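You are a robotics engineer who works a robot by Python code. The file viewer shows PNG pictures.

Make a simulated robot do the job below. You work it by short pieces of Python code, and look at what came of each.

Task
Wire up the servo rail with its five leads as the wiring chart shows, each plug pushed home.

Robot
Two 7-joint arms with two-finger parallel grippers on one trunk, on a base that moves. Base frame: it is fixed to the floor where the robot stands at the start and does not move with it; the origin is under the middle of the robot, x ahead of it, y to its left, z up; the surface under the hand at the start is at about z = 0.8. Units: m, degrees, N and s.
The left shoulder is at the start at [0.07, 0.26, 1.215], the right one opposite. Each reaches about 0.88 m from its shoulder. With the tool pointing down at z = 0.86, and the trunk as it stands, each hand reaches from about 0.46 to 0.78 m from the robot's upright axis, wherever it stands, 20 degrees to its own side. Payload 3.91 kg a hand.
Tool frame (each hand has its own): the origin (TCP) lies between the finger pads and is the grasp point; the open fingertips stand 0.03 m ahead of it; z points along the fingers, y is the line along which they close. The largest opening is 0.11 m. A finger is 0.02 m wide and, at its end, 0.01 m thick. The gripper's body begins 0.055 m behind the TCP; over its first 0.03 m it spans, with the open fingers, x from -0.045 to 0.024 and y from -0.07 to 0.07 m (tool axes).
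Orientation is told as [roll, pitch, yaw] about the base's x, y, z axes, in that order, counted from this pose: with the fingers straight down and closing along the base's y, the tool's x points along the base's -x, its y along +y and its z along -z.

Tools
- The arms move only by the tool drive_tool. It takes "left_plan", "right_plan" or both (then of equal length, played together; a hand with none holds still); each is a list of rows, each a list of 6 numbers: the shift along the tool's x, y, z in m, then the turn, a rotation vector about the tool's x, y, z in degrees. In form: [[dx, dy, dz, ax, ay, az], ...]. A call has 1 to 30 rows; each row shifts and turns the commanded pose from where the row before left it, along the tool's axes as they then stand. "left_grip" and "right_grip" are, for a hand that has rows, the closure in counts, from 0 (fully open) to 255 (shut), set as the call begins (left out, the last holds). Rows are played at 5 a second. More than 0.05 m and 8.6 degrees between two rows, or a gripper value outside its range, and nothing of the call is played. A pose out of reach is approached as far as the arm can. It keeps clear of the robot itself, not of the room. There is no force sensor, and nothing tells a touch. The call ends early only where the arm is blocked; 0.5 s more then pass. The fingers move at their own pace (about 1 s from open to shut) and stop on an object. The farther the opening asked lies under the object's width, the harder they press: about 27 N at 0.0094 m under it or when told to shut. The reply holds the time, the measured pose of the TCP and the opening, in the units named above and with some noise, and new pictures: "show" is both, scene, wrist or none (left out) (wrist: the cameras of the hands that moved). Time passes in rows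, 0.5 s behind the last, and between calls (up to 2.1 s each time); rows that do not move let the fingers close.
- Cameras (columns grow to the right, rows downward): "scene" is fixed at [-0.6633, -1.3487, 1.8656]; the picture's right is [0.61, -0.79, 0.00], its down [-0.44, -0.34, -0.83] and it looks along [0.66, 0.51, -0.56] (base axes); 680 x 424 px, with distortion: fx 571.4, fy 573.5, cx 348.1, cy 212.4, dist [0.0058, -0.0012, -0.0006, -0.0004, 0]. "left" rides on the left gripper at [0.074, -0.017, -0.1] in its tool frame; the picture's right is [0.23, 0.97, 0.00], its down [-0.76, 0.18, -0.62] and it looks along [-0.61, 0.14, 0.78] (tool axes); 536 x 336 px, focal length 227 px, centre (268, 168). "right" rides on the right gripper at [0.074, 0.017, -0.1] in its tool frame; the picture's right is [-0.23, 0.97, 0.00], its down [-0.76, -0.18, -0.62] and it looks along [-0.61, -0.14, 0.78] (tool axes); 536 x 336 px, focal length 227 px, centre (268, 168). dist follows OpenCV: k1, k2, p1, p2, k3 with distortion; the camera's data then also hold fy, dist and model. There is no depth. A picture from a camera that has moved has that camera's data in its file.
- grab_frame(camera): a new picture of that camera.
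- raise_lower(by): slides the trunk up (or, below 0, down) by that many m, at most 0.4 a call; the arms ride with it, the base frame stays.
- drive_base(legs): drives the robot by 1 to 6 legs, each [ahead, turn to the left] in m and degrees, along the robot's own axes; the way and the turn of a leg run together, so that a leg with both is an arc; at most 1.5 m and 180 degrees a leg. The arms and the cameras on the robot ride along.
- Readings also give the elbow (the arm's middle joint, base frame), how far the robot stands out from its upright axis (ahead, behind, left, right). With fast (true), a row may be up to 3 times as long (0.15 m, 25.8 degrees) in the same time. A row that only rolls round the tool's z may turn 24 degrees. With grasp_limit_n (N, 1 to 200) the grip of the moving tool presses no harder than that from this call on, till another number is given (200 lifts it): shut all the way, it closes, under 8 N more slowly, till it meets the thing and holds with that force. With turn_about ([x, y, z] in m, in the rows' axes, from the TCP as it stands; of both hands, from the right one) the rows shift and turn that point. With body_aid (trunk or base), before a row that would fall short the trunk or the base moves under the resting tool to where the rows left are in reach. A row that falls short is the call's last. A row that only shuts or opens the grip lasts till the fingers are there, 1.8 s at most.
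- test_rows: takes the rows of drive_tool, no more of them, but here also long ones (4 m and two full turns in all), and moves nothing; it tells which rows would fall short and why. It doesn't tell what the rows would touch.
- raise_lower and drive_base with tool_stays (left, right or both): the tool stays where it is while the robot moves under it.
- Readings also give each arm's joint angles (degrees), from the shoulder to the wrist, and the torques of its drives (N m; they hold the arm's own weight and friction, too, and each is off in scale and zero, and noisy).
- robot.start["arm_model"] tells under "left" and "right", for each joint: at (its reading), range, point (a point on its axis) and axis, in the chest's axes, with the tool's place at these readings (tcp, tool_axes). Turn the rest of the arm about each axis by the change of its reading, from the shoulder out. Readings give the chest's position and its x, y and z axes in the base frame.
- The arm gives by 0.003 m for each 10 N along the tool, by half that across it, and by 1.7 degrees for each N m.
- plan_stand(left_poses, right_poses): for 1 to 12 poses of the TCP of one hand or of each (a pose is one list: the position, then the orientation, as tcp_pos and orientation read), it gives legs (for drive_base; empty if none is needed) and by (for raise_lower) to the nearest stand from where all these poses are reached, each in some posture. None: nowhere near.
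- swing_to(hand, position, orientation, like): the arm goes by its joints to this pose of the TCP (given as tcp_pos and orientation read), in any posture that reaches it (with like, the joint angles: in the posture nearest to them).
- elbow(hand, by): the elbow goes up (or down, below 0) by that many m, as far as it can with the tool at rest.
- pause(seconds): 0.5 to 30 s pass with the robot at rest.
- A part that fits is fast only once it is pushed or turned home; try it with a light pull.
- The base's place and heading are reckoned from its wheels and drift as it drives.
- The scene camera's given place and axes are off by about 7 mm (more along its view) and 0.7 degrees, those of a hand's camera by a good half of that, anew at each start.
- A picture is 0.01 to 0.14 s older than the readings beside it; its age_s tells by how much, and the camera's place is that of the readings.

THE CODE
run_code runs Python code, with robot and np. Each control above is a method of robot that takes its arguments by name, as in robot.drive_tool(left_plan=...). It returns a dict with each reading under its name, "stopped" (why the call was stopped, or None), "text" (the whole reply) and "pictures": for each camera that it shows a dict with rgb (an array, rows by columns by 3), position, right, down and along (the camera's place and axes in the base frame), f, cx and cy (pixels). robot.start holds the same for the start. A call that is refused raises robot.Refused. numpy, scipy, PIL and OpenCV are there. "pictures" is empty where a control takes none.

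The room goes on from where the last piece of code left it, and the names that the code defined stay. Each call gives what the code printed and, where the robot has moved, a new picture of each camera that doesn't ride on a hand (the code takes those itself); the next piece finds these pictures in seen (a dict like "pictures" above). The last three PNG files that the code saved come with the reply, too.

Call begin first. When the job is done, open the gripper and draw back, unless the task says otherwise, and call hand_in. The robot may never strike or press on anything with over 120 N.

Request:
begin()

```text
The code runs in /workdir/runs/start0.
clock: 0.0
left_tcp_pos: [0.3833, -0.0501, 1.1319]
left_orientation: [0.0, -0.1, 0.0]
left_gripper_width: 0.1101
left_joint angles: [137.8, -7.0, -109.8, 107.0, -49.5, 37.7, -150.5]
left_joint torques: [22.44, 7.09, 5.97, -4.95, -0.02, 0.18, 0.03]
left_elbow: [0.3269, 0.1883, 1.4847]
right_tcp_pos: [0.3512, -0.451, 1.1861]
right_orientation: [0.1, -0.1, -0.1]
right_gripper_width: 0.11
right_joint angles: [-3.9, 131.4, 17.7, 123.6, -72.7, 39.8, 138.1]
right_joint torques: [8.2, 12.72, 6.09, -4.33, 0.02, -0.06, 0.09]
right_elbow: [0.1199, -0.5375, 1.4704]
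trunk travel left (down, up): [-0.725, 0.215]
robot x, y, heading: [-0.0007, -0.002, 0.0]
stands out: [0.437, 0.284, 0.323, 0.622]
chest position: [-0.0005, -0.0004, 1.2149]
chest axes: [[1.0, 0.0, -0.0001], [0.0, 1.0, 0.0002], [0.0001, -0.0002, 1.0]]
at 0 s; pictures: scene
```

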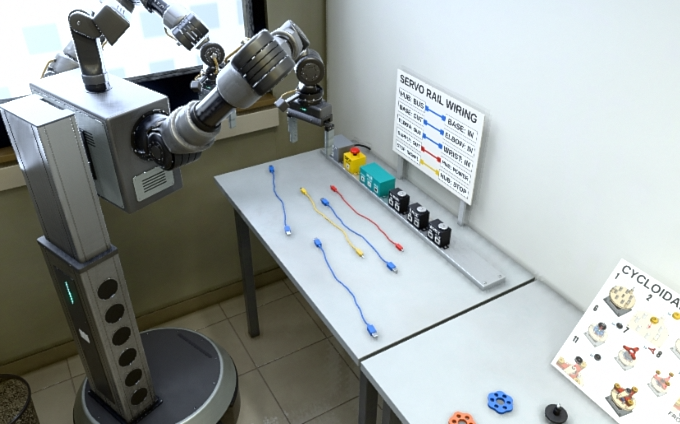

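```python
from PIL import Image
import cv2, json
print({k:(v if k not in('pictures',) else list(v.keys())) for k,v in robot.start.items() if k!='text'})
def save(p,name,s=2):
    im=Image.fromarray(p['rgb']); im=im.resize((im.width*s,im.height*s),Image.LANCZOS); im.save(name)
for c in ['scene','left','right']:
    r=robot.grab_frame(camera=c)
    p=r['pictures'][c]
    print(c,{k:v for k,v in p.items() if k!='rgb'})
    save(p,c+'.png')
```

```text
{'stopped': None, 'clock': 0.0, 'left_tcp_pos': [0.3833, -0.0501, 1.1319], 'left_orientation': [0.0, -0.1, 0.0], 'left_gripper_width': 0.1101, 'left_joint angles': [137.8, -7.0, -109.8, 107.0, -49.5, 37.7, -150.5], 'left_joint torques': [22.44, 7.09, 5.97, -4.95, -0.02, 0.18, 0.03], 'left_elbow': [0.3269, 0.1883, 1.4847], 'right_tcp_pos': [0.3512, -0.451, 1.1861], 'right_orientation': [0.1, -0.1, -0.1], 'right_gripper_width': 0.11, 'right_joint angles': [-3.9, 131.4, 17.7, 123.6, -72.7, 39.8, 138.1], 'right_joint torques': [8.2, 12.72, 6.09, -4.33, 0.02, -0.06, 0.09], 'right_elbow': [0.1199, -0.5375, 1.4704], 'trunk travel left (down, up)': [-0.725, 0.215], 'robot x, y, heading': [-0.0007, -0.002, 0.0], 'stands out': [0.437, 0.284, 0.323, 0.622], 'chest position': [-0.0005, -0.0004, 1.2149], 'chest axes': [[1.0, 0.0, -0.0001], [0.0, 1.0, 0.0002], [0.0001, -0.0002, 1.0]], 'pictures': ['scene', 'right', 'left'], 'arm_model': {'left': {'at': [137.8, -6.96, -109.76, 107.01, -49.51, 37.71, -150.49], 'range': [[-66.0, 170.0], [-23.0, 147.0], [-147.0, 147.0], [2.0, 144.0], [-84.0, 84.0], [-115.0, 115.0], [-172.0, 172.0]], 'point': [[0.0699, 0.1881, 0.0], [0.0699, 0.2604, 0.0], [0.1455, 0.2467, 0.0835], [0.3275, 0.1857, 0.2686], [0.3422, -0.0255, 0.1686], [0.3835, -0.0489, 0.1073], [0.3835, -0.0489, 0.0523]], 'axis': [[0.0, -1.0, 0.0002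], [-0.7408, 0.0002, 0.6717], [-0.6667, 0.121, -0.7354], [0.7247, 0.3355, -0.6018], [-0.6884, 0.3891, -0.6121], [0.4925, 0.8703, -0.0007], [-0.0002, 0.0009, 1.0]], 'slides': [False, False, False, False, False, False, False], 'tcp': [0.3835, -0.0491, -0.0827], 'tool_axes': [[-1.0, -0.0002, -0.0002], [-0.0002, 1.0, -0.0009], [0.0002, -0.0009, -1.0]]}, 'right': {'at': [-3.86, 131.41, 17.74, 123.6, -72.67, 39.81, 138.08], 'range': [[-66.0, 170.0], [-23.0, 147.0], [-147.0, 147.0], [2.0, 144.0], [-84.0, 84.0], [-115.0, 115.0], [-172.0, 172.0]], 'point': [[0.0699, -0.1875, 0.0001], [0.0699, -0.2599, 0.0001], [0.0749, -0.345, 0.0751], [0.1166, -0.5374, 0.255], [0.3153, -0.418, 0.2218], [0.3522, -0.4512, 0.1622], [0.3522, -0.4512, 0.1072]], 'axis': [[0.0, -1.0, 0.0002], [-0.9977, 0.0, 0.0673], [0.0445, -0.7499, 0.6601], [-0.2559, 0.6301, 0.7331], [0.5715, -0.513, 0.6405], [0.668, 0.7441, -0.0001], [0.0001, -0.0002, -1.0]], 'slides': [False, False, False, False, False, False, False], 'tcp': [0.3523, -0.4512, -0.0278], 'tool_axes': [[-1.0, -0.0001, -0.0001], [-0.0001, 1.0, -0.0002], [0.0001, -0.0002, -1.0]]}}}
scene {'position': array([-0.6633, -1.3487,  1.8656]), 'right': array([ 0.613 , -0.7901,  0.    ]), 'down': array([-0.4393, -0.3408, -0.8312]), 'along': array([ 0.6567,  0.5095, -0.556 ]), 'f': 571.4, 'cx': 348.1, 'cy': 212.4, 'fy': 573.5, 'dist': array([ 0.0058, -0.0012, -0.0006, -0.0004,  0.    ]), 'model': 'radial', 'age_s': 0.073}
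left {'position': array([ 0.3097, -0.066 ,  1.2321]), 'right': array([-0.2273,  0.9738, -0.0015]), 'down': array([0.7614, 0.1787, 0.6231]), 'along': array([ 0.6071,  0.1405, -0.7821]), 'f': 227.3, 'cx': 268.0, 'cy': 168.0, 'age_s': 0.047}
right {'position': array([ 0.2792, -0.4345,  1.2871]), 'right': array([ 2.264e-01,  9.741e-01, -9.000e-04]), 'down': array([ 0.7615, -0.1764,  0.6238]), 'along': array([ 0.6073, -0.1419, -0.7817]), 'f': 227.3, 'cx': 268.0, 'cy': 168.0, 'age_s': 0.026}
at 0 s; pictures: scene.png, left.png, right.png
```

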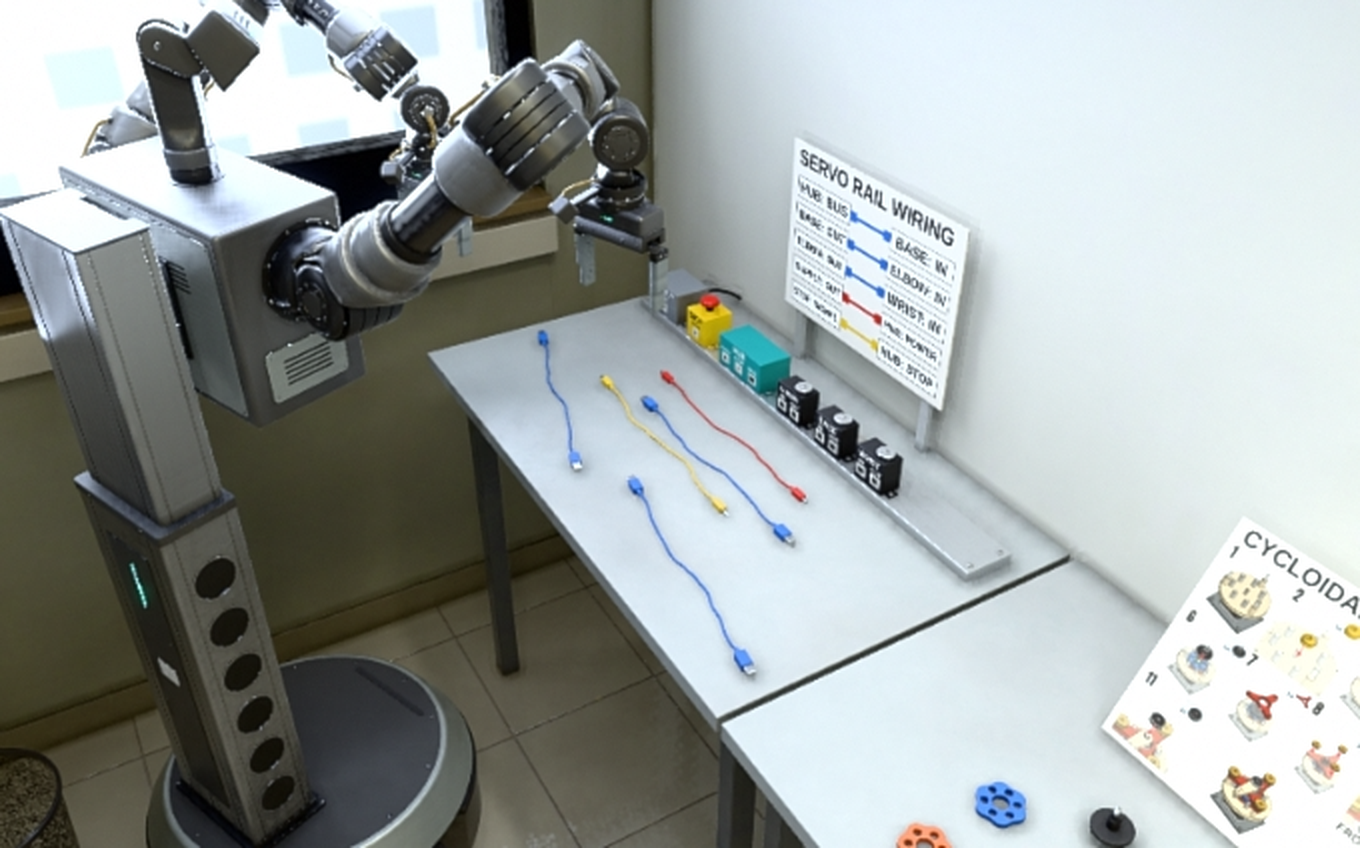

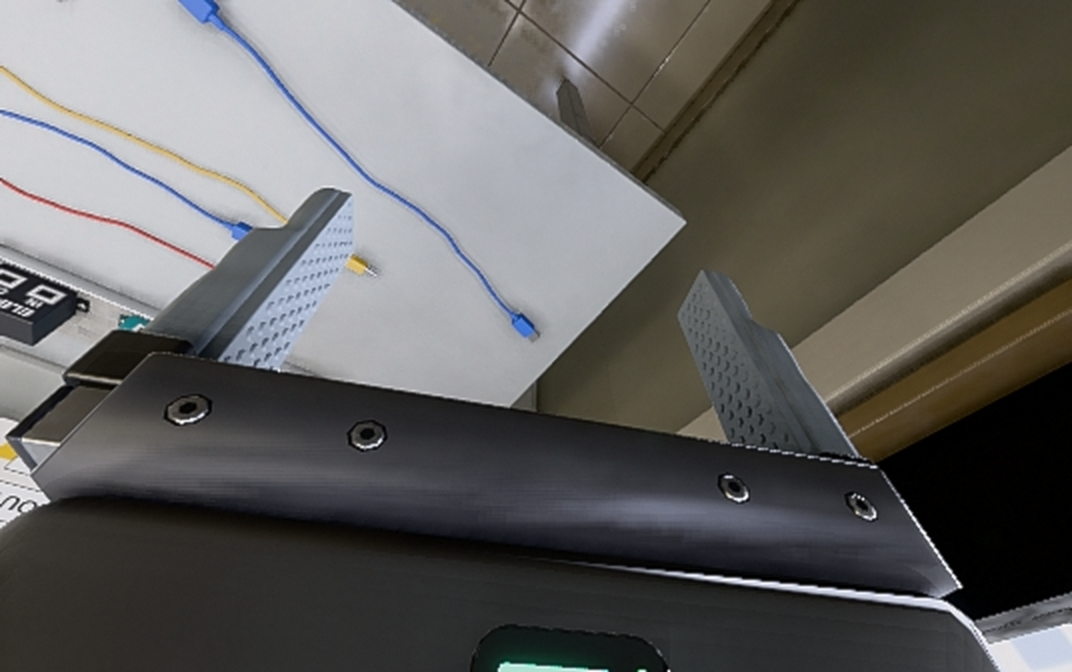

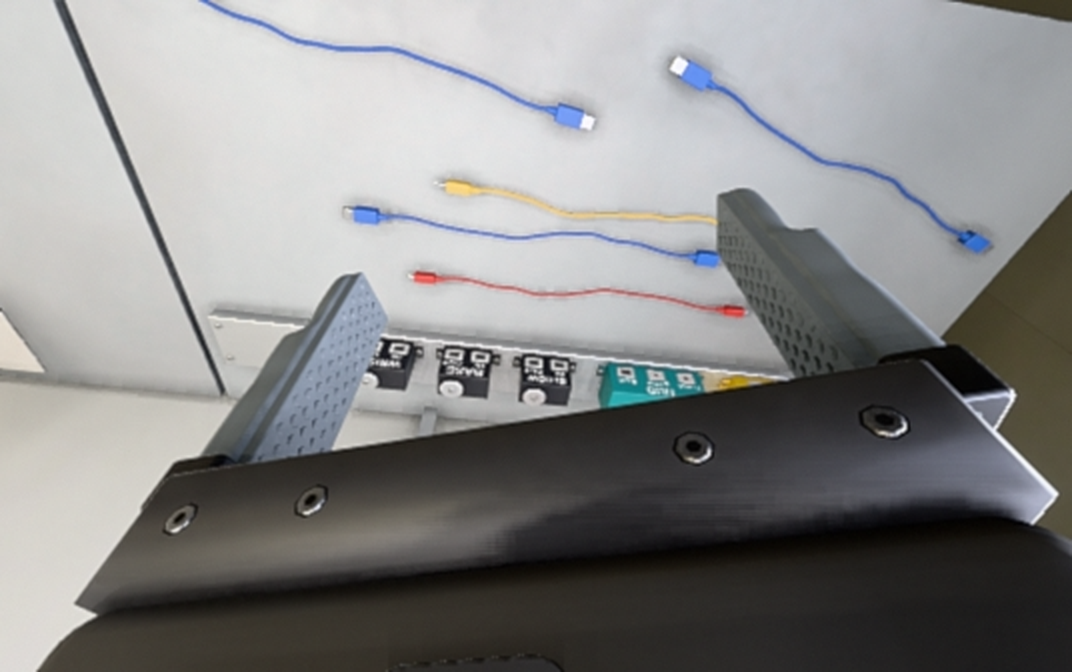

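```python
import time
from scipy.spatial.transform import Rotation as Rot
np.set_printoptions(precision=4,suppress=True,linewidth=150)
R0=np.diag([-1.,1,-1])
def o2R(o): return Rot.from_euler('xyz',o,degrees=True).as_matrix()@R0
def R2o(R): return Rot.from_matrix(R@R0.T).as_euler('xyz',degrees=True)
def ray(p,u,v):
    fy=p.get('fy',p['f'])
    x=(u-p['cx'])/p['f'];y=(v-p['cy'])/fy
    if 'dist' in p:
        K=np.array([[p['f'],0,p['cx']],[0,fy,p['cy']],[0,0,1]])
        x,y=cv2.undistortPoints(np.array([[[u,v]]],float),K,np.array(p['dist']))[0,0]
    d=x*np.array(p['right'])+y*np.array(p['down'])+np.array(p['along'])
    return np.array(p['position']),d/np.linalg.norm(d)
def onz(p,u,v,z):
    o,d=ray(p,u,v); return o+d*(z-o[2])/d[2]
def proj(p,X):
    X=np.array(X,float)-p['position']
    z=X@p['along']; return np.stack([p['cx']+p['f']*(X@p['right'])/z,p['cy']+p.get('fy',p['f'])*(X@p['down'])/z],-1)
def tri(obs):
    A=np.zeros((3,3));b=np.zeros(3)
    rs=[ray(*o) for o in obs]
    for o,d in rs:
        M=np.eye(3)-np.outer(d,d);A+=M;b+=M@o
    X=np.linalg.solve(A,b)
    return X,[float(np.round(np.linalg.norm(np.cross(X-o,d)),4)) for o,d in rs]
def grab(c): return robot.grab_frame(camera=c)['pictures'][c]
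S=grab('scene');L=grab('left');Rr=grab('right')
# table corner
print('corner',tri([(S,428/2,353/2),(L,686/2,221/2)]))
print('blue1 far',tri([(S,543/2,338/2),(L,523/2,325/2),(Rr,972/2,240/2)]))
print('blue1 near',tri([(S,575/2,459/2),(L,199/2,5/2),(Rr,697/2,76/2)]))
print('blue2',tri([(S,635/2,486/2),(Rr,570/2,117/2)]))
print('red',tri([(S,667/2,376/2),(Rr,733/2,311/2)]),tri([(S,798/2,493/2),(Rr,424/2,277/2)]))
print('rail end',tri([(S,967/2,575/2),(Rr,211/2,316/2)]))
print('knob',tri([(S,845/2,417/2),(Rr,451/2,388/2)]),tri([(S,803/2,387/2),(Rr,534/2,397/2)]))
im=Image.fromarray(S['rgb']).crop((310,50,530,300)).resize((1100,1250),Image.LANCZOS);im.save('a.png')
```

```text
corner (array([0.4485, 0.1142, 0.8336]), [0.0062, 0.0062])
blue1 far (array([ 0.6099, -0.0124,  0.831 ]), [0.006, 0.0011, 0.0068])
blue1 near (array([ 0.3814, -0.3042,  0.8197]), [0.006, 0.0023, 0.0055])
blue2 (array([ 0.3854, -0.424 ,  0.8222]), [0.0056, 0.0056])
red (array([ 0.6424, -0.2741,  0.8374]), [0.0021, 0.0021]) (array([ 0.521 , -0.6267,  0.8219]), [0.0023, 0.0023])
rail end (array([ 0.5139, -0.9118,  0.819 ]), [0.0037, 0.0037])
knob (array([ 0.6424, -0.6261,  0.8928]), [0.0009, 0.0009]) (array([ 0.6739, -0.5291,  0.8966]), [0.0012, 0.0012])
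at 0 s; pictures: a.png
```

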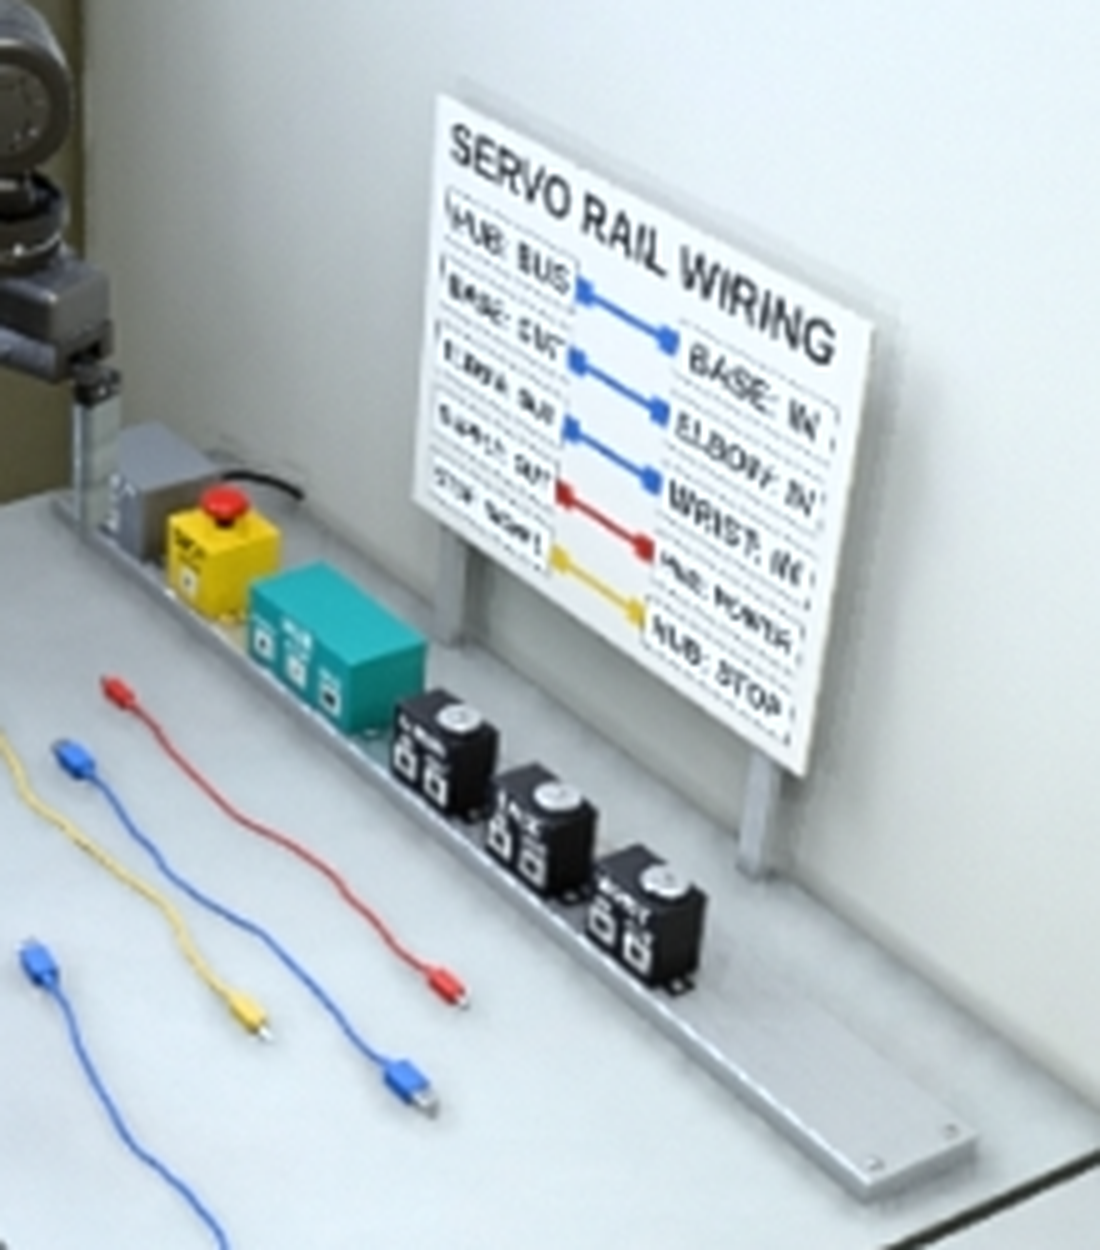

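```python
r=robot.grab_frame(camera='right'); print([k for k in r])
for i in range(4):
    r=robot.grab_frame(camera='right'); print(r.get('right_tcp_pos'),r.get('right_orientation'),r['pictures']['right']['position'],r['pictures']['right']['along'], r.get('clock'))
for nm,uv in dict(fl=(428,353),fr=(722,720),br=(1069,556),railf=(967,575),chartTL=(795,138)).items():
    print(nm,onz(S,uv[0]/2,uv[1]/2,0.82))
print('post',tri([(S,924/2,450/2),(Rr,428/2,410/2)]))
print(robot.plan_stand(right_poses=[[0.5,-0.75,0.85,0,0,-18],[0.62,-0.3,0.85,0,0,-18],[0.3,-0.6,0.85,0,0,-18]]))
```

```text
['stopped', 'text', 'taken', 'pictures']
None None [ 0.2792 -0.4345  1.2871] [ 0.6073 -0.1419 -0.7817] None
None None [ 0.2792 -0.4345  1.2871] [ 0.6073 -0.1419 -0.7817] None
None None [ 0.2792 -0.4345  1.2871] [ 0.6073 -0.1419 -0.7817] None
None None [ 0.2792 -0.4345  1.2871] [ 0.6073 -0.1419 -0.7817] None
fl [0.4578 0.1368 0.82  ]
fr [ 0.0938 -0.8002  0.82  ]
br [ 0.6316 -1.007   0.82  ]
railf [ 0.5074 -0.9121  0.82  ]
chartTL [1.7964 0.2313 0.82  ]
post (array([ 0.7521, -0.7154,  0.8105]), [0.0014, 0.0014])
{'stopped': None, 'text': 'legs: [[0.0, -63.4], [0.1677, 0.0], [0.0, 63.4]]\nby: 0.0', 'legs': [[0.0, -63.4], [0.1677, 0.0], [0.0, 63.4]], 'by': 0.0, 'pictures': {}}
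at 0 s; pictures: scene
```

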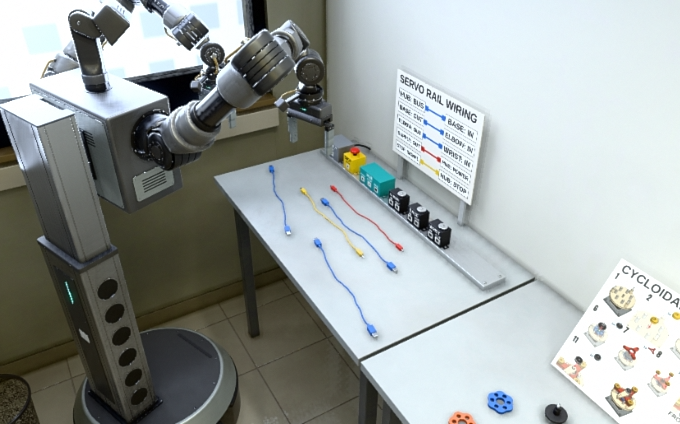

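```python
from scipy.optimize import least_squares
AM=robot.start['arm_model']
def fk(h,q,allp=False):
    m=AM[h];R=np.eye(3);t=np.zeros(3);pts=[]
    for i in range(7):
        a=np.array(m['axis'][i]);p=np.array(m['point'][i])
        pts.append(R@p+t)
        Ri=Rot.from_rotvec(a/np.linalg.norm(a)*np.radians(q[i]-m['at'][i])).as_matrix()
        t=t+R@(p-Ri@p);R=R@Ri
    T=np.array(m['tool_axes']).T
    if allp: return R@np.array(m['tcp'])+t,R@T,np.array(pts)
    return R@np.array(m['tcp'])+t,R@T
def ik(h,p,R,q0=None,w=1e-4):
    m=AM[h];rg=np.array(m['range']);mid=rg.mean(1);hw=(rg[:,1]-rg[:,0])/2
    q0=np.array(m['at']) if q0 is None else np.array(q0)
    def f(q):
        P,Q=fk(h,q)
        return np.r_[(P-p),0.2*Rot.from_matrix(Q@R.T).as_rotvec(),w*10*((q-mid)/hw)**3]
    s=least_squares(f,np.clip(q0,rg[:,0]+1,rg[:,1]-1),bounds=(rg[:,0],rg[:,1]),x_scale=50,max_nfev=60)
    return s.x,np.linalg.norm(s.fun[:6]),np.min(np.minimum(s.x-rg[:,0],rg[:,1]-s.x))
a=np.radians(-21);N=np.array([np.cos(a),np.sin(a),0]);T=np.array([-np.sin(a),np.cos(a),0])
pl={'b1L':(S,543,338),'b1R':(S,575,459),'b2L':(S,635,486),'b2R':(S,743,660),'b3L':(S,650,404),'b3R':(S,783,533),'yL':(S,607,382),'yR':(S,719,506),'rL':(S,667,376),'rR':(S,798,493)}
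for k,(p,u,v) in pl.items():
    X=onz(p,u/2,v/2,0.825);print(k,X,round(X@N,3),round(X@T,3))
for nm,uv in dict(sup=(668,310),stop=(696,332),hubL=(725,356),hubR=(752,378),el=(790,413),wr=(875,479)).items():
    X=onz(S,uv[0]/2,uv[1]/2,0.855);print(nm,X,round(X@N,3),round(X@T,3))
t0=time.time()
for n in [0.3,0.35,0.4,0.5,0.6,0.68]:
    print(n,[ '%.3f/%2.0f'%ik('right',np.array([n,y,0.85-1.215]),o2R([0,0,0]),[30,60,0,90,0,40,0])[1:] for y in [-0.45,-0.25,0,0.2]])
print(time.time()-t0)
```

```text
b1L [0.6192 0.0043 0.825 ] 0.577 0.226
b1R [ 0.3734 -0.3039  0.825 ] 0.457 -0.15
b2L [ 0.3774 -0.4238  0.825 ] 0.504 -0.26
b2R [ 0.1843 -0.7654  0.825 ] 0.446 -0.648
b3L [ 0.5677 -0.2952  0.825 ] 0.636 -0.072
b3R [ 0.4222 -0.6642  0.825 ] 0.632 -0.469
yL [ 0.576  -0.1914  0.825 ] 0.606 0.028
yR [ 0.4162 -0.5539  0.825 ] 0.587 -0.368
rL [ 0.6553 -0.261   0.825 ] 0.705 -0.009
rR [ 0.5144 -0.6288  0.825 ] 0.706 -0.403
sup [ 0.8019 -0.1452  0.855 ] 0.801 0.152
stop [ 0.7678 -0.2379  0.855 ] 0.802 0.053
hubL [ 0.7313 -0.3304  0.855 ] 0.801 -0.046
hubR [ 0.7005 -0.4102  0.855 ] 0.801 -0.132
el [ 0.6502 -0.5214  0.855 ] 0.794 -0.254
wr [ 0.5791 -0.721   0.855 ] 0.799 -0.466
0.3 ['0.000/12', '0.033/ 0', '0.055/ 0', '0.025/ 0']
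0.35 ['0.000/13', '0.041/ 0', '0.052/ 0', '0.027/ 0']
0.4 ['0.000/15', '0.056/ 0', '0.046/ 0', '0.035/ 0']
0.5 ['0.000/17', '0.044/ 0', '0.023/ 0', '0.064/ 0']
0.6 ['0.000/17', '0.011/ 0', '0.000/ 5', '0.070/ 0']
0.68 ['0.000/24', '0.000/11', '0.000/ 4', '0.096/ 0']
2.997663736343384
at 0 s; pictures: none, as the robot has not moved
```

```python
def fkJ(h,q):
    m=AM[h];R=np.eye(3);t=np.zeros(3);ps=[];ax=[]
    for i in range(7):
        a=m['_a'][i];p=m['_p'][i]
        ps.append(R@p+t);ax.append(R@a)
        th=np.radians(q[i]-m['at'][i]);K=m['_K'][i]
        Ri=np.eye(3)+np.sin(th)*K+(1-np.cos(th))*K@K
        t=t+R@(p-Ri@p);R=R@Ri
    P=R@np.array(m['tcp'])+t;Q=R@np.array(m['tool_axes']).T
    ps=np.array(ps);ax=np.array(ax)
    return P,Q,np.vstack([np.cross(ax,P-ps).T,ax.T]),ps
for h in AM:
    m=AM[h];m['_a']=[np.array(a)/np.linalg.norm(a) for a in m['axis']];m['_p']=[np.array(p) for p in m['point']]
    m['_K']=[np.array([[0,-a[2],a[1]],[a[2],0,-a[0]],[-a[1],a[0],0]]) for a in m['_a']]
def ik1(h,p,R,q,it=60):
    rg=np.array(AM[h]['range']);q=np.array(q,float)
    for k in range(it):
        P,Q,J,_=fkJ(h,q)
        e=np.r_[p-P,0.25*cv2.Rodrigues(R@Q.T)[0].ravel()];J=J.copy();J[3:]*=0.25
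        Ji=J.T@np.linalg.inv(J@J.T+1e-4*np.eye(6))
        g=np.exp(-(q-rg[:,0])/12)-np.exp(-(rg[:,1]-q)/12)
        dq=Ji@e+(np.eye(7)-Ji@J)@g*(0.5 if k<it-6 else 0)
        dq=np.degrees(dq);dq*=min(1,20/max(abs(dq).max(),1e-9))
        q=np.clip(q+dq,rg[:,0],rg[:,1])
    return q,np.linalg.norm(e),np.min(np.minimum(q-rg[:,0],rg[:,1]-q))
rng=np.random.default_rng(0)
def ikall(h,p,R,n=8):
    rg=np.array(AM[h]['range']);out=[]
    for q0 in [AM['left']['at'],AM['right']['at']]+[rng.uniform(rg[:,0],rg[:,1]) for i in range(n)]:
        q,e,mg=ik1(h,np.array(p),R,q0,40)
        if e<1e-3: out.append((mg,q))
    out.sort(key=lambda x:-x[0]);return out
t0=time.time()
for H in [1.215,1.08]:
  print('H',H)
  for n in [0.3,0.4,0.5,0.6,0.7]:
    s=''
    for y in [-0.45,-0.25,0,0.2]:
        o=ikall('right',[n,y,0.85-H],o2R([0,0,0]),3)
        s+=(' %2.0f %-36s'%(o[0][0],str(o[0][1].round().astype(int).tolist()).replace(' ','')) if o else ' --'+' '*37)
    print(n,s)
print(time.time()-t0)
```

```text
H 1.215
0.3  11 [-55,120,6,131,-37,-17,140]           0 [92,32,-126,144,-66,-27,-165]        11 [94,-12,-118,121,-63,-11,-141]       --                                     
0.4  11 [102,0,130,115,49,-5,161]            --                                      12 [98,-7,-123,106,-56,-1,-160]         --                                     
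0.5  20 [94,54,-119,93,-64,1,128]            --                                       2 [103,-11,-137,87,-41,15,-170]        --                                     
0.6  20 [91,39,-119,63,-64,14,116]           20 [92,23,-118,75,-64,9,144]            12 [88,-11,-116,47,-69,15,152]          --                                     
0.7  --                                      18 [60,-5,-7,33,50,-95,-42]             --                                      --                                     
H 1.08
0.3   4 [126,4,121,140,43,2,135]             --                                      14 [117,-9,-108,130,-56,7,-133]         --                                     
0.4  21 [-38,126,18,123,-55,10,144]          --                                      19 [117,-4,-116,114,-54,14,-153]        --                                     
0.5  13 [-51,134,27,102,-54,19,138]           7 [113,33,-120,111,-67,12,165]          5 [120,-8,-131,95,-42,26,-167]         --                                     
0.6   1 [-62,146,30,75,-53,32,130]           --                                      --                                      --                                     
0.7  13 [76,20,15,20,-55,-102,31]            --                                       2 [73,-21,-5,28,-4,-102,26]            --                                     
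3.851331949234009
at 0 s; pictures: none, as the robot has not moved
```

```python
def rotv(a,th):
    K=np.array([[0,-a[2],a[1]],[a[2],0,-a[0]],[-a[1],a[0],0]])
    return np.eye(3)+np.sin(th)[:,None,None]*K+(1-np.cos(th))[:,None,None]*(K@K)
def sample(h,n,zdir=np.array([0,0,-1.])):
    m=AM[h];rg=np.array(m['range']);at=np.array(m['at'])
    q=rng.uniform(rg[:4,0],rg[:4,1],(n,4));R=np.tile(np.eye(3),(n,1,1));t=np.zeros((n,3))
    def step(R,t,i,dq):
        Ri=rotv(m['_a'][i],dq);p=m['_p'][i]
        return R@Ri,t+np.einsum('nij,nj->ni',R,p-Ri@p)
    for i in range(4):
        if i==3: el=R@m['_p'][3]+t
        R,t=step(R,t,i,np.radians(q[:,i]-at[i]))
    d=np.einsum('nji,j->ni',R,zdir);a5,a6=m['_a'][4],m['_a'][5];z0=np.array(m['tool_axes'][2])
    outs=[]
    for s in (1,-1):
        b=s*np.cross(a5,d);b/=np.linalg.norm(b,axis=1)[:,None]
        d5=np.arctan2(np.cross(a6,b)@a5,b@a6)
        d2=np.einsum('nji,nj->ni',rotv(a5,d5),d)
        d6=np.arctan2(np.cross(z0,d2)@a6,d2@z0)
        q5=(at[4]+np.degrees(d5)+180)%360-180;q6=(at[5]+np.degrees(d6)+180)%360-180
        R2,t2=step(R,t,4,d5);R2,t2=step(R2,t2,5,d6)
        P=R2@np.array(m['tcp'])+t2;Q=np.c_[q,q5,q6]
        mg=np.minimum(Q-rg[:6,0],rg[:6,1]-Q).min(1)
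        k=mg>0;outs.append(np.c_[P,mg,Q,el][k])
    return np.vstack(outs)
SM={h:np.vstack([sample(h,300000) for i in range(10)]) for h in ['right']}
D=SM['right'];print(D.shape)
ys=np.arange(-0.6,0.31,0.1)
for dz in [-0.5,-0.42,-0.35,-0.27,-0.2,-0.1]:
  E=D[abs(D[:,2]-dz)<0.02]
  for nm,F in (('q6>-40',E[E[:,9]>-40]),('q6<-40',E[E[:,9]<=-40])):
    print('dz',dz,nm,ys.round(1))
    for x in np.arange(0.25,0.8,0.1):
        s=''
        for y in ys:
            G=F[(abs(F[:,0]-x)<0.02)&(abs(F[:,1]-y)<0.02)]
            s+=' %2.0f/%4.0f'%tuple(G[G[:,3].argmax()][[3,6]]) if len(G) else '   --   '
        print('%.2f'%x,s)
```

```text
(1407249, 13)
dz -0.5 q6>-40 [-0.6 -0.5 -0.4 -0.3 -0.2 -0.1 -0.   0.1  0.2  0.3]
0.25  48/ -89 38/ -78 27/-117   --     9/-138 19/-125 14/-125  4/-115   --      --   
0.35  40/-104 39/-108 34/-112 29/-118 24/-119 23/-124 18/-118  9/-104   --      --   
0.45  35/-111 33/-110 29/-118 27/-116 27/-120 24/-123 20/-113  8/ -94   --      --   
0.55  27/-110 32/-115 30/-111 30/-117 28/-119 26/-121 16/-104   --      --      --   
0.65    --      --    24/-121 26/-121 24/-123 12/-129   --      --      --      --   
0.75    --      --      --      --      --      --      --      --      --      --   
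dz -0.5 q6<-40 [-0.6 -0.5 -0.4 -0.3 -0.2 -0.1 -0.   0.1  0.2  0.3]
0.25  10/  59  9/  63 23/ -78 20/-110 20/-126 16/-128  9/ -45 12/ -74  2/ -60   --   
0.35  13/  50 10/  33 10/  21  9/   6  9/ -24 10/ -37 11/ -36 11/ -65   --      --   
0.45  19/  46 15/  18 10/  35 11/  -4 12/  -3 12/ -13 13/ -49  6/ -63   --      --   
0.55  33/  27 26/  23 20/  20 18/   6 17/ -21 15/ -30 14/ -38  2/ -33   --      --   
0.65    --    22/  20 29/  10 29/  -1 25/ -10 17/ -15  4/ -17   --      --      --   
0.75    --      --      --      --      --      --      --      --      --      --   
dz -0.42 q6>-40 [-0.6 -0.5 -0.4 -0.3 -0.2 -0.1 -0.   0.1  0.2  0.3]
0.25  40/ -37 26/ -83 13/ 131  5/-103  8/-136 13/-133 11/-119  2/-111   --      --   
0.35  29/-117 26/-119 25/-117 23/-120 19/-119 22/-125 17/-116  8/-107   --      --   
0.45  27/-118 28/-119 26/-121 26/-121 24/-123 25/-121 19/-116  8/-108   --      --   
0.55  26/-119 25/-117 26/-121 23/-124 25/-121 25/-122 17/-116  3/-107   --      --   
0.65    --    17/-129 24/-123 24/-123 25/-122 22/-123  2/-145   --      --      --   
0.75    --      --      --      --      --      --      --      --      --      --   
dz -0.42 q6<-40 [-0.6 -0.5 -0.4 -0.3 -0.2 -0.1 -0.   0.1  0.2  0.3]
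0.25    --      --      --     6/-139  5/-141   --      --      --      --      --   
0.35    --      --      --      --      --      --      --     2/ -61   --      --   
0.45   4/  56  0/  43   --      --      --      --     3/ -28  4/ -46   --      --   
0.55  20/  17 10/   1  7/   7  3/  25  3/ -16  6/ -18  8/ -23  2/ -43   --      --   
0.65    --    28/  15 28/   6 22/  -8 18/  -3 19/ -17  9/ -24   --      --      --   
0.75    --      --      --      --      --      --      --      --      --      --   
dz -0.35 q6>-40 [-0.6 -0.5 -0.4 -0.3 -0.2 -0.1 -0.   0.1  0.2  0.3]
0.25  34/ -45 18/ -15  5/  10   --      --     6/-134 10/-112   --      --      --   
0.35  36/ -10 24/ 120 18/-129 13/-120 14/-132 21/-120 16/-112  7/-105   --      --   
0.45  25/ 120 25/ 120 21/-122 22/-125 23/-122 24/-123 21/-116  8/-111   --      --   
0.55  22/ 122 25/ 122 19/-128 24/-123 23/-124 25/-122 18/-123  3/-118   --      --   
0.65    --    20/ 125 22/-125 22/-124 22/-125 19/-128  6/-121   --      --      --   
0.75    --      --      --      --      --      --      --      --      --      --   
dz -0.35 q6<-40 [-0.6 -0.5 -0.4 -0.3 -0.2 -0.1 -0.   0.1  0.2  0.3]
0.25    --      --      --      --      --      --      --      --      --      --   
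0.35    --      --      --      --      --      --      --      --      --      --   
0.45    --      --      --      --      --      --      --      --      --      --   
0.55  11/   2   --      --      --      --      --     1/ -18   --      --      --   
0.65   9/   8 14/  21 15/  19  6/ -19  8/ -17 10/   4  9/ -12   --      --      --   
0.75    --      --      --     4/  -1 10/  -4   --      --      --      --      --   
dz -0.27 q6>-40 [-0.6 -0.5 -0.4 -0.3 -0.2 -0.1 -0.   0.1  0.2  0.3]
0.25  28/ -43 11/ -25   --      --      --      --     9/-100  2/ -98   --      --   
0.35  32/ 115 25/ 115 13/   8  5/-113  7/-117 14/-124 19/-111  6/-110   --      --   
0.45  28/ 119 24/ 120 18/-129 20/-125 21/-124 24/-119 21/-113  9/-106   --      --   
0.55  23/ 122 21/ 117 18/-129 17/-130 21/-123 23/-124 20/-120  6/-113   --      --   
0.65    --    18/ 129 18/-129 19/-128 18/-125 18/-129 11/-129   --      --      --   
0.75    --      --      --      --      --      --      --      --      --      --   
dz -0.27 q6<-40 [-0.6 -0.5 -0.4 -0.3 -0.2 -0.1 -0.   0.1  0.2  0.3]
0.25    --      --      --      --      --      --      --      --      --      --   
0.35    --      --      --      --      --      --      --      --      --      --   
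0.45    --      --      --      --      --      --      --      --      --      --   
0.55    --      --      --      --      --      --      --      --      --      --   
0.65  16/   3 15/  -4   --      --      --     1/ -18  5/   5   --      --      --   
0.75    --      --    15/   6 17/   5 18/   2  3/  -2   --      --      --      --   
dz -0.2 q6>-40 [-0.6 -0.5 -0.4 -0.3 -0.2 -0.1 -0.   0.1  0.2  0.3]
0.25  26/ 107  8/ 133   --      --      --      --    11/ -95  3/ -95   --      --   
0.35  33/ 114 22/ 108 11/ 114  3/  50  5/-127 11/-103 20/-105  9/-100   --      --   
0.45  30/ 117 23/ 118 19/  37 17/-130 23/-124 27/-120 21/-112 10/-104   --      --   
0.55  24/ 123 25/ 122 16/ 130 17/-127 21/-125 24/-123 19/-122  6/-113   --      --   
0.65    --    16/ 130 16/ 124 14/ 128 18/-129 19/-128 11/-127   --      --      --   
0.75    --      --      --      --      --      --      --      --      --      --   
dz -0.2 q6<-40 [-0.6 -0.5 -0.4 -0.3 -0.2 -0.1 -0.   0.1  0.2  0.3]
0.25    --      --      --      --      --      --      --      --      --      --   
0.35    --      --      --      --      --      --      --      --      --      --   
0.45    --      --      --      --      --      --      --      --      --      --   
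0.55    --      --      --      --      --      --      --      --      --      --   
0.65  15/   7  9/ -12   --      --      --      --     5/  13   --      --      --   
0.75    --      --    15/   2 11/ -10 13/  -8 10/  -5   --      --      --      --   
dz -0.1 q6>-40 [-0.6 -0.5 -0.4 -0.3 -0.2 -0.1 -0.   0.1  0.2  0.3]
0.25  28/  95 10/ -17   --      --      --      --    14/-102 10/ -90   --      --   
0.35  34/ 110 23/ 114 13/  29  7/-138  7/-128 15/-125 23/-104 12/ -90   --      --   
0.45  31/ 116 23/ 124 15/  31 15/-132 22/-122 27/-120 23/-109  9/-117   --      --   
0.55  22/ 123 23/ 124 16/ 131 15/-132 19/-128 21/-121 18/-119  4/-115   --      --   
0.65    --    12/ 135 14/ 133 13/ 134 15/-132 13/-134  5/-141   --      --      --   
0.75    --      --      --      --      --      --      --      --      --      --   
dz -0.1 q6<-40 [-0.6 -0.5 -0.4 -0.3 -0.2 -0.1 -0.   0.1  0.2  0.3]
0.25    --      --      --      --      --      --      --      --      --      --   
0.35    --      --      --      --      --      --      --      --      --      --   
0.45    --      --      --      --      --      --      --      --      --      --   
0.55    --      --      --      --      --      --      --      --      --      --   
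0.65  10/   4  3/  16   --      --      --      --     1/  18   --      --      --   
0.75    --      --     6/   7  9/  10  9/   9  7/   6   --      --      --      --
at 0 s; pictures: none, as the robot has not moved
```

```python
st={}
def upd(r):
    for k,v in r.items():
        if k not in('pictures','text'): st[k]=v
    if r.get('stopped'): print('STOPPED:',r['stopped'])
    return r
r=upd(robot.raise_lower(by=0.08))
r=upd(robot.drive_base(legs=[[0,-56.4],[0.172,0],[0,35.4]]))
print(r['text'])
```

```text
clock: 7.7
left_tcp_pos: [0.4357, -0.328, 1.2118]
left_orientation: [0.1, 0.0, -21.3]
left_gripper_width: 0.1101
left_joint angles: [137.7, -6.9, -109.7, 107.1, -49.6, 37.7, -150.5]
left_joint torques: [22.22, 7.27, 5.96, -5.07, -0.01, 0.13, 0.06]
left_elbow: [0.468, -0.0929, 1.5629]
right_tcp_pos: [0.2603, -0.6913, 1.2677]
right_orientation: [-0.1, -0.1, -21.3]
right_gripper_width: 0.11
right_joint angles: [-3.8, 131.4, 17.7, 123.6, -72.6, 39.8, 138.1]
right_joint torques: [7.81, 12.81, 6.1, -4.38, 0.01, -0.04, 0.09]
right_elbow: [0.0084, -0.6871, 1.5501]
trunk travel left (down, up): [-0.805, 0.135]
robot x, y, heading: [0.0965, -0.1401, -21.2]
stands out: [0.437, 0.284, 0.324, 0.621]
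chest position: [0.0961, -0.1433, 1.2934]
chest axes: [[0.9316, -0.3634, -0.0005], [0.3634, 0.9316, -0.0003], [0.0005, 0.0001, 1.0]]
at 8 s; pictures: scene
```

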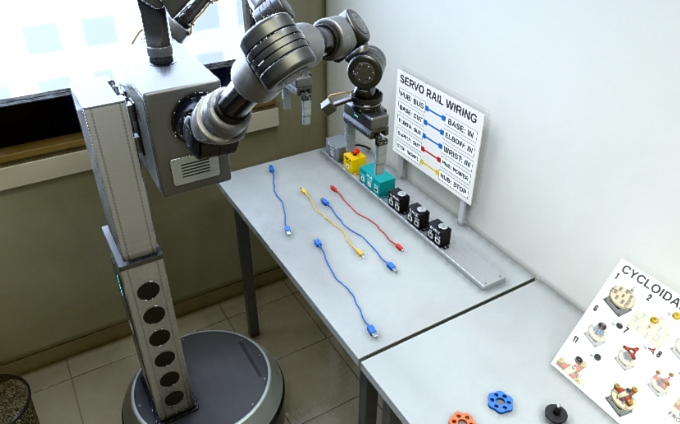

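```python
WY=-21.0
RW=Rot.from_euler('z',WY,degrees=True).as_matrix()   # W->base
def meas(h): return RW.T@np.array(st[h+'_tcp_pos']), RW.T@o2R(st[h+'_orientation'])
def showp(h):
    p,R=meas(h);print(h,p,R2o(R).round(2),'w',st[h+'_gripper_width'],'q',st[h+'_joint angles'])
cmd={h:meas(h) for h in('left','right')}
def rows_to(p0,R0_,p1,R1,step=0.03,ang=7,nmin=1):
    rv=Rot.from_matrix(R0_.T@R1).as_rotvec()
    n=int(max(nmin,np.ceil(np.linalg.norm(p1-p0)/step-1e-9),np.ceil(np.degrees(np.linalg.norm(rv))/ang)))
    rows=[];R=R0_;dR=Rot.from_rotvec(rv/n).as_matrix()
    for i in range(n):
        rows.append([float(x) for x in np.r_[R.T@(p1-p0)/n,np.degrees(rv/n)]]);R=R@dR
    return rows
def asR(o,h):
    if o is None: return cmd[h][1]
    o=np.array(o,float);return o if o.shape==(3,3) else o2R(o)
def go(h,p=None,o=None,grip=None,step=0.03,ang=7,test=False,quiet=False,nmin=1,**kw):
    p=cmd[h][0] if p is None else np.array(p,float);R=asR(o,h)
    rows=rows_to(*cmd[h],p,R,step,ang,nmin)
    if test:
        out=robot.test_rows(**{h+'_plan':rows_to(*cmd[h],p,R,0.05,8.5)[:30]});print(out['text']);return out
    for i in range(0,len(rows),30):
        a={h+'_plan':rows[i:i+30]}
        if grip is not None: a[h+'_grip']=int(grip)
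        r=upd(robot.drive_tool(**a,**kw))
        if r.get('stopped'):
            print(r['text'][:600]);cmd[h]=meas(h);showp(h);return False
    cmd[h]=(p,R)
    pm,Rm=meas(h);e=pm-p;er=np.degrees(Rot.from_matrix(Rm@R.T).as_rotvec())
    if not quiet or np.linalg.norm(e)>0.003: print(h,'at',pm,R2o(Rm).round(1),'err mm',(e*1000).round(1),er.round(1),'w',st[h+'_gripper_width'],'q',np.round(st[h+'_joint angles']).astype(int))
    return True
def toW(p):
    q=dict(p)
    for k in('position','right','down','along'): q[k]=RW.T@np.array(p[k],float)
    return q
shots={}
def snap(c,name=None):
    p=toW(grab(c))
    if c!='scene': p['tool']=meas(c);p['cmd']=cmd[c];p['hand']=c;p['w']=st[c+'_gripper_width']
    if name: shots[name]=p
    return p
def view(p,fn,s=2,box=None,flip=False):
    im=Image.fromarray(p['rgb'])
    if box: im=im.crop(box)
    im=im.resize((int(im.width*s),int(im.height*s)),Image.BICUBIC if s>3 else Image.LANCZOS)
    if flip: im=im.rotate(180)
    im.save(fn)
showp('left');showp('right')
go('left',[0.66,-0.12,1.2],[0,-55,0],test=True)
```

```text
left [ 0.5243 -0.1501  1.2118] [ 0.1  0.  -0.3] w 0.1101 q [137.7, -6.9, -109.7, 107.1, -49.6, 37.7, -150.5]
right [ 0.4908 -0.5521  1.2677] [-0.1 -0.1 -0.3] w 0.11 q [-3.8, 131.4, 17.7, 123.6, -72.6, 39.8, 138.1]
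every row is in reach
at 8 s; pictures: scene
```

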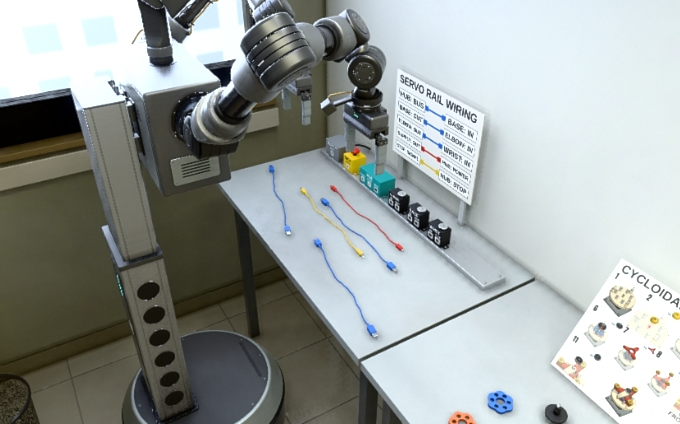

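```python
go('left',[0.70,-0.2,1.2],[0,-55,0])
p=snap('left','chart');view(p,'a.png',2.5,flip=True)
```

```text
left at [ 0.6874 -0.1966  1.2018] [  0.1 -51.7   0. ] err mm [-12.6   3.4   1.8] [0.1 3.3 0.1] w 0.1101 q [ 126  -20 -111   95  -76  -16 -154]
at 10 s; pictures: scene, a.png
```

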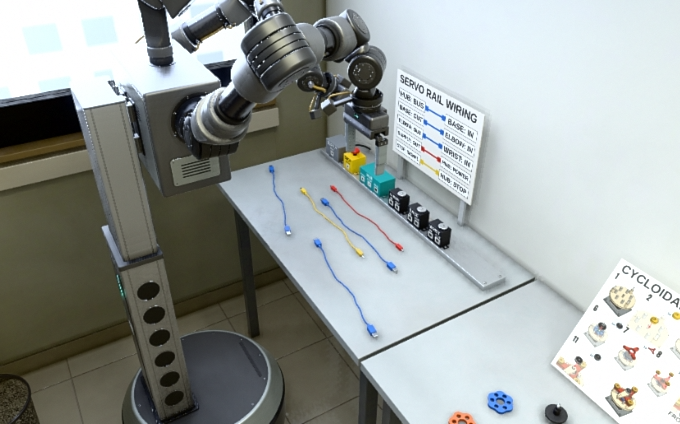

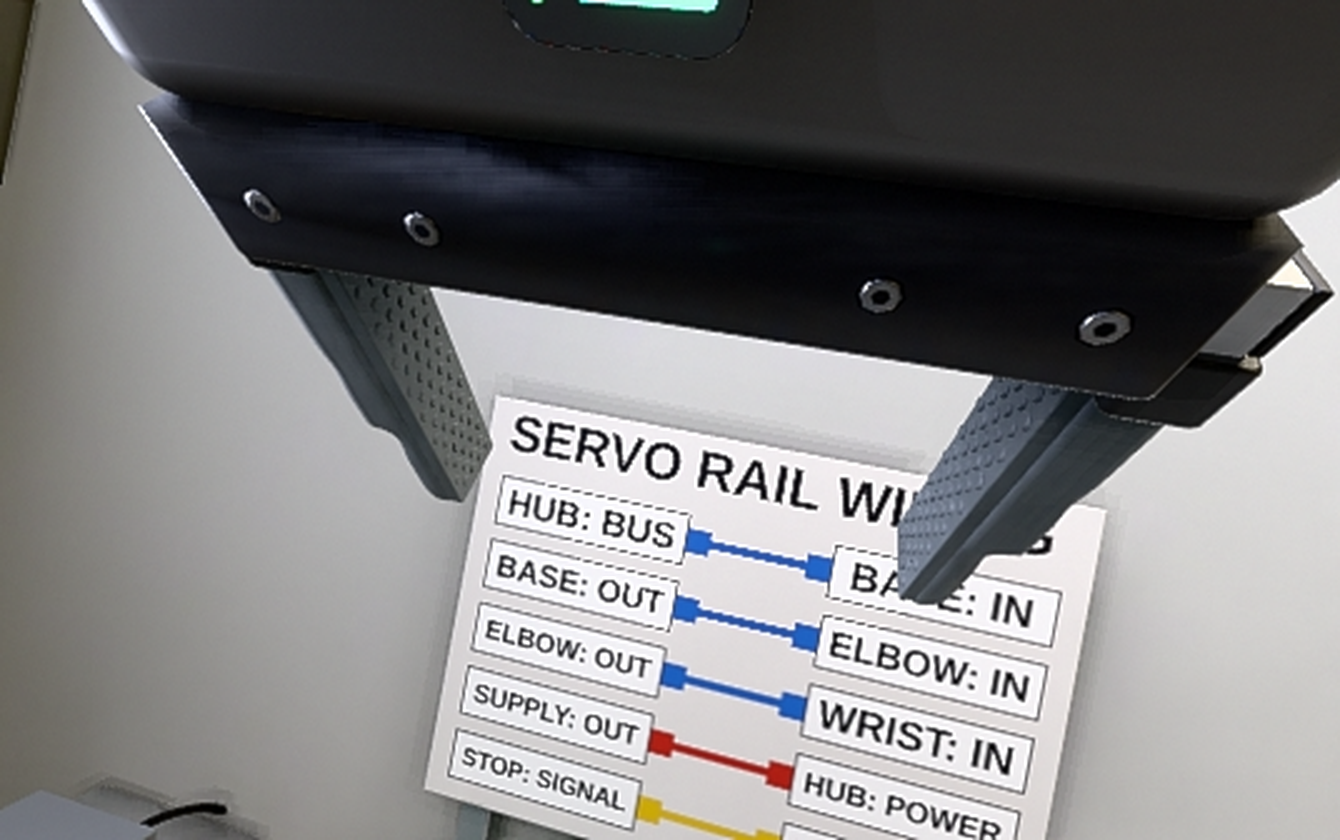

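```python
upd(robot.pause(seconds=1));showp('left')
go('left',[0.66,-0.05,1.1],[0,-15,0])
upd(robot.pause(seconds=1));showp('left')
go('left',[0.72,0.0,0.97],[0,-15,0])
upd(robot.pause(seconds=1));showp('left')
p=snap('left','l1');view(p,'a.png',2.5,flip=True)
```

```text
left [ 0.6877 -0.1968  1.2016] [ -0.  -51.7   0. ] w 0.1101 q [125.5, -19.9, -110.8, 95.3, -76.3, -16.4, -153.8]
left at [ 0.6432 -0.0472  1.103 ] [ -0.3 -11.5  -0.3] err mm [-16.8   2.8   3. ] [-0.3  3.5 -0.4] w 0.1101 q [ 116    6 -112  108  -66    7 -170]
left [ 0.6436 -0.047   1.1031] [ -0.3 -11.5  -0.2] w 0.1101 q [115.7, 6.4, -112.3, 107.9, -65.9, 7.1, -169.5]
left at [ 0.6929 -0.0002  0.9698] [ -0.1 -11.4   0.4] err mm [-27.1  -0.2  -0.2] [-0.1  3.6  0.4] w 0.1101 q [ 112   -1 -146   99  -33    4 -173]
left [ 0.6931 -0.0004  0.9699] [ -0.  -11.4   0.4] w 0.1101 q [112.3, -1.4, -146.0, 98.9, -33.2, 3.5, -172.9]
at 17 s; pictures: scene, a.png
```

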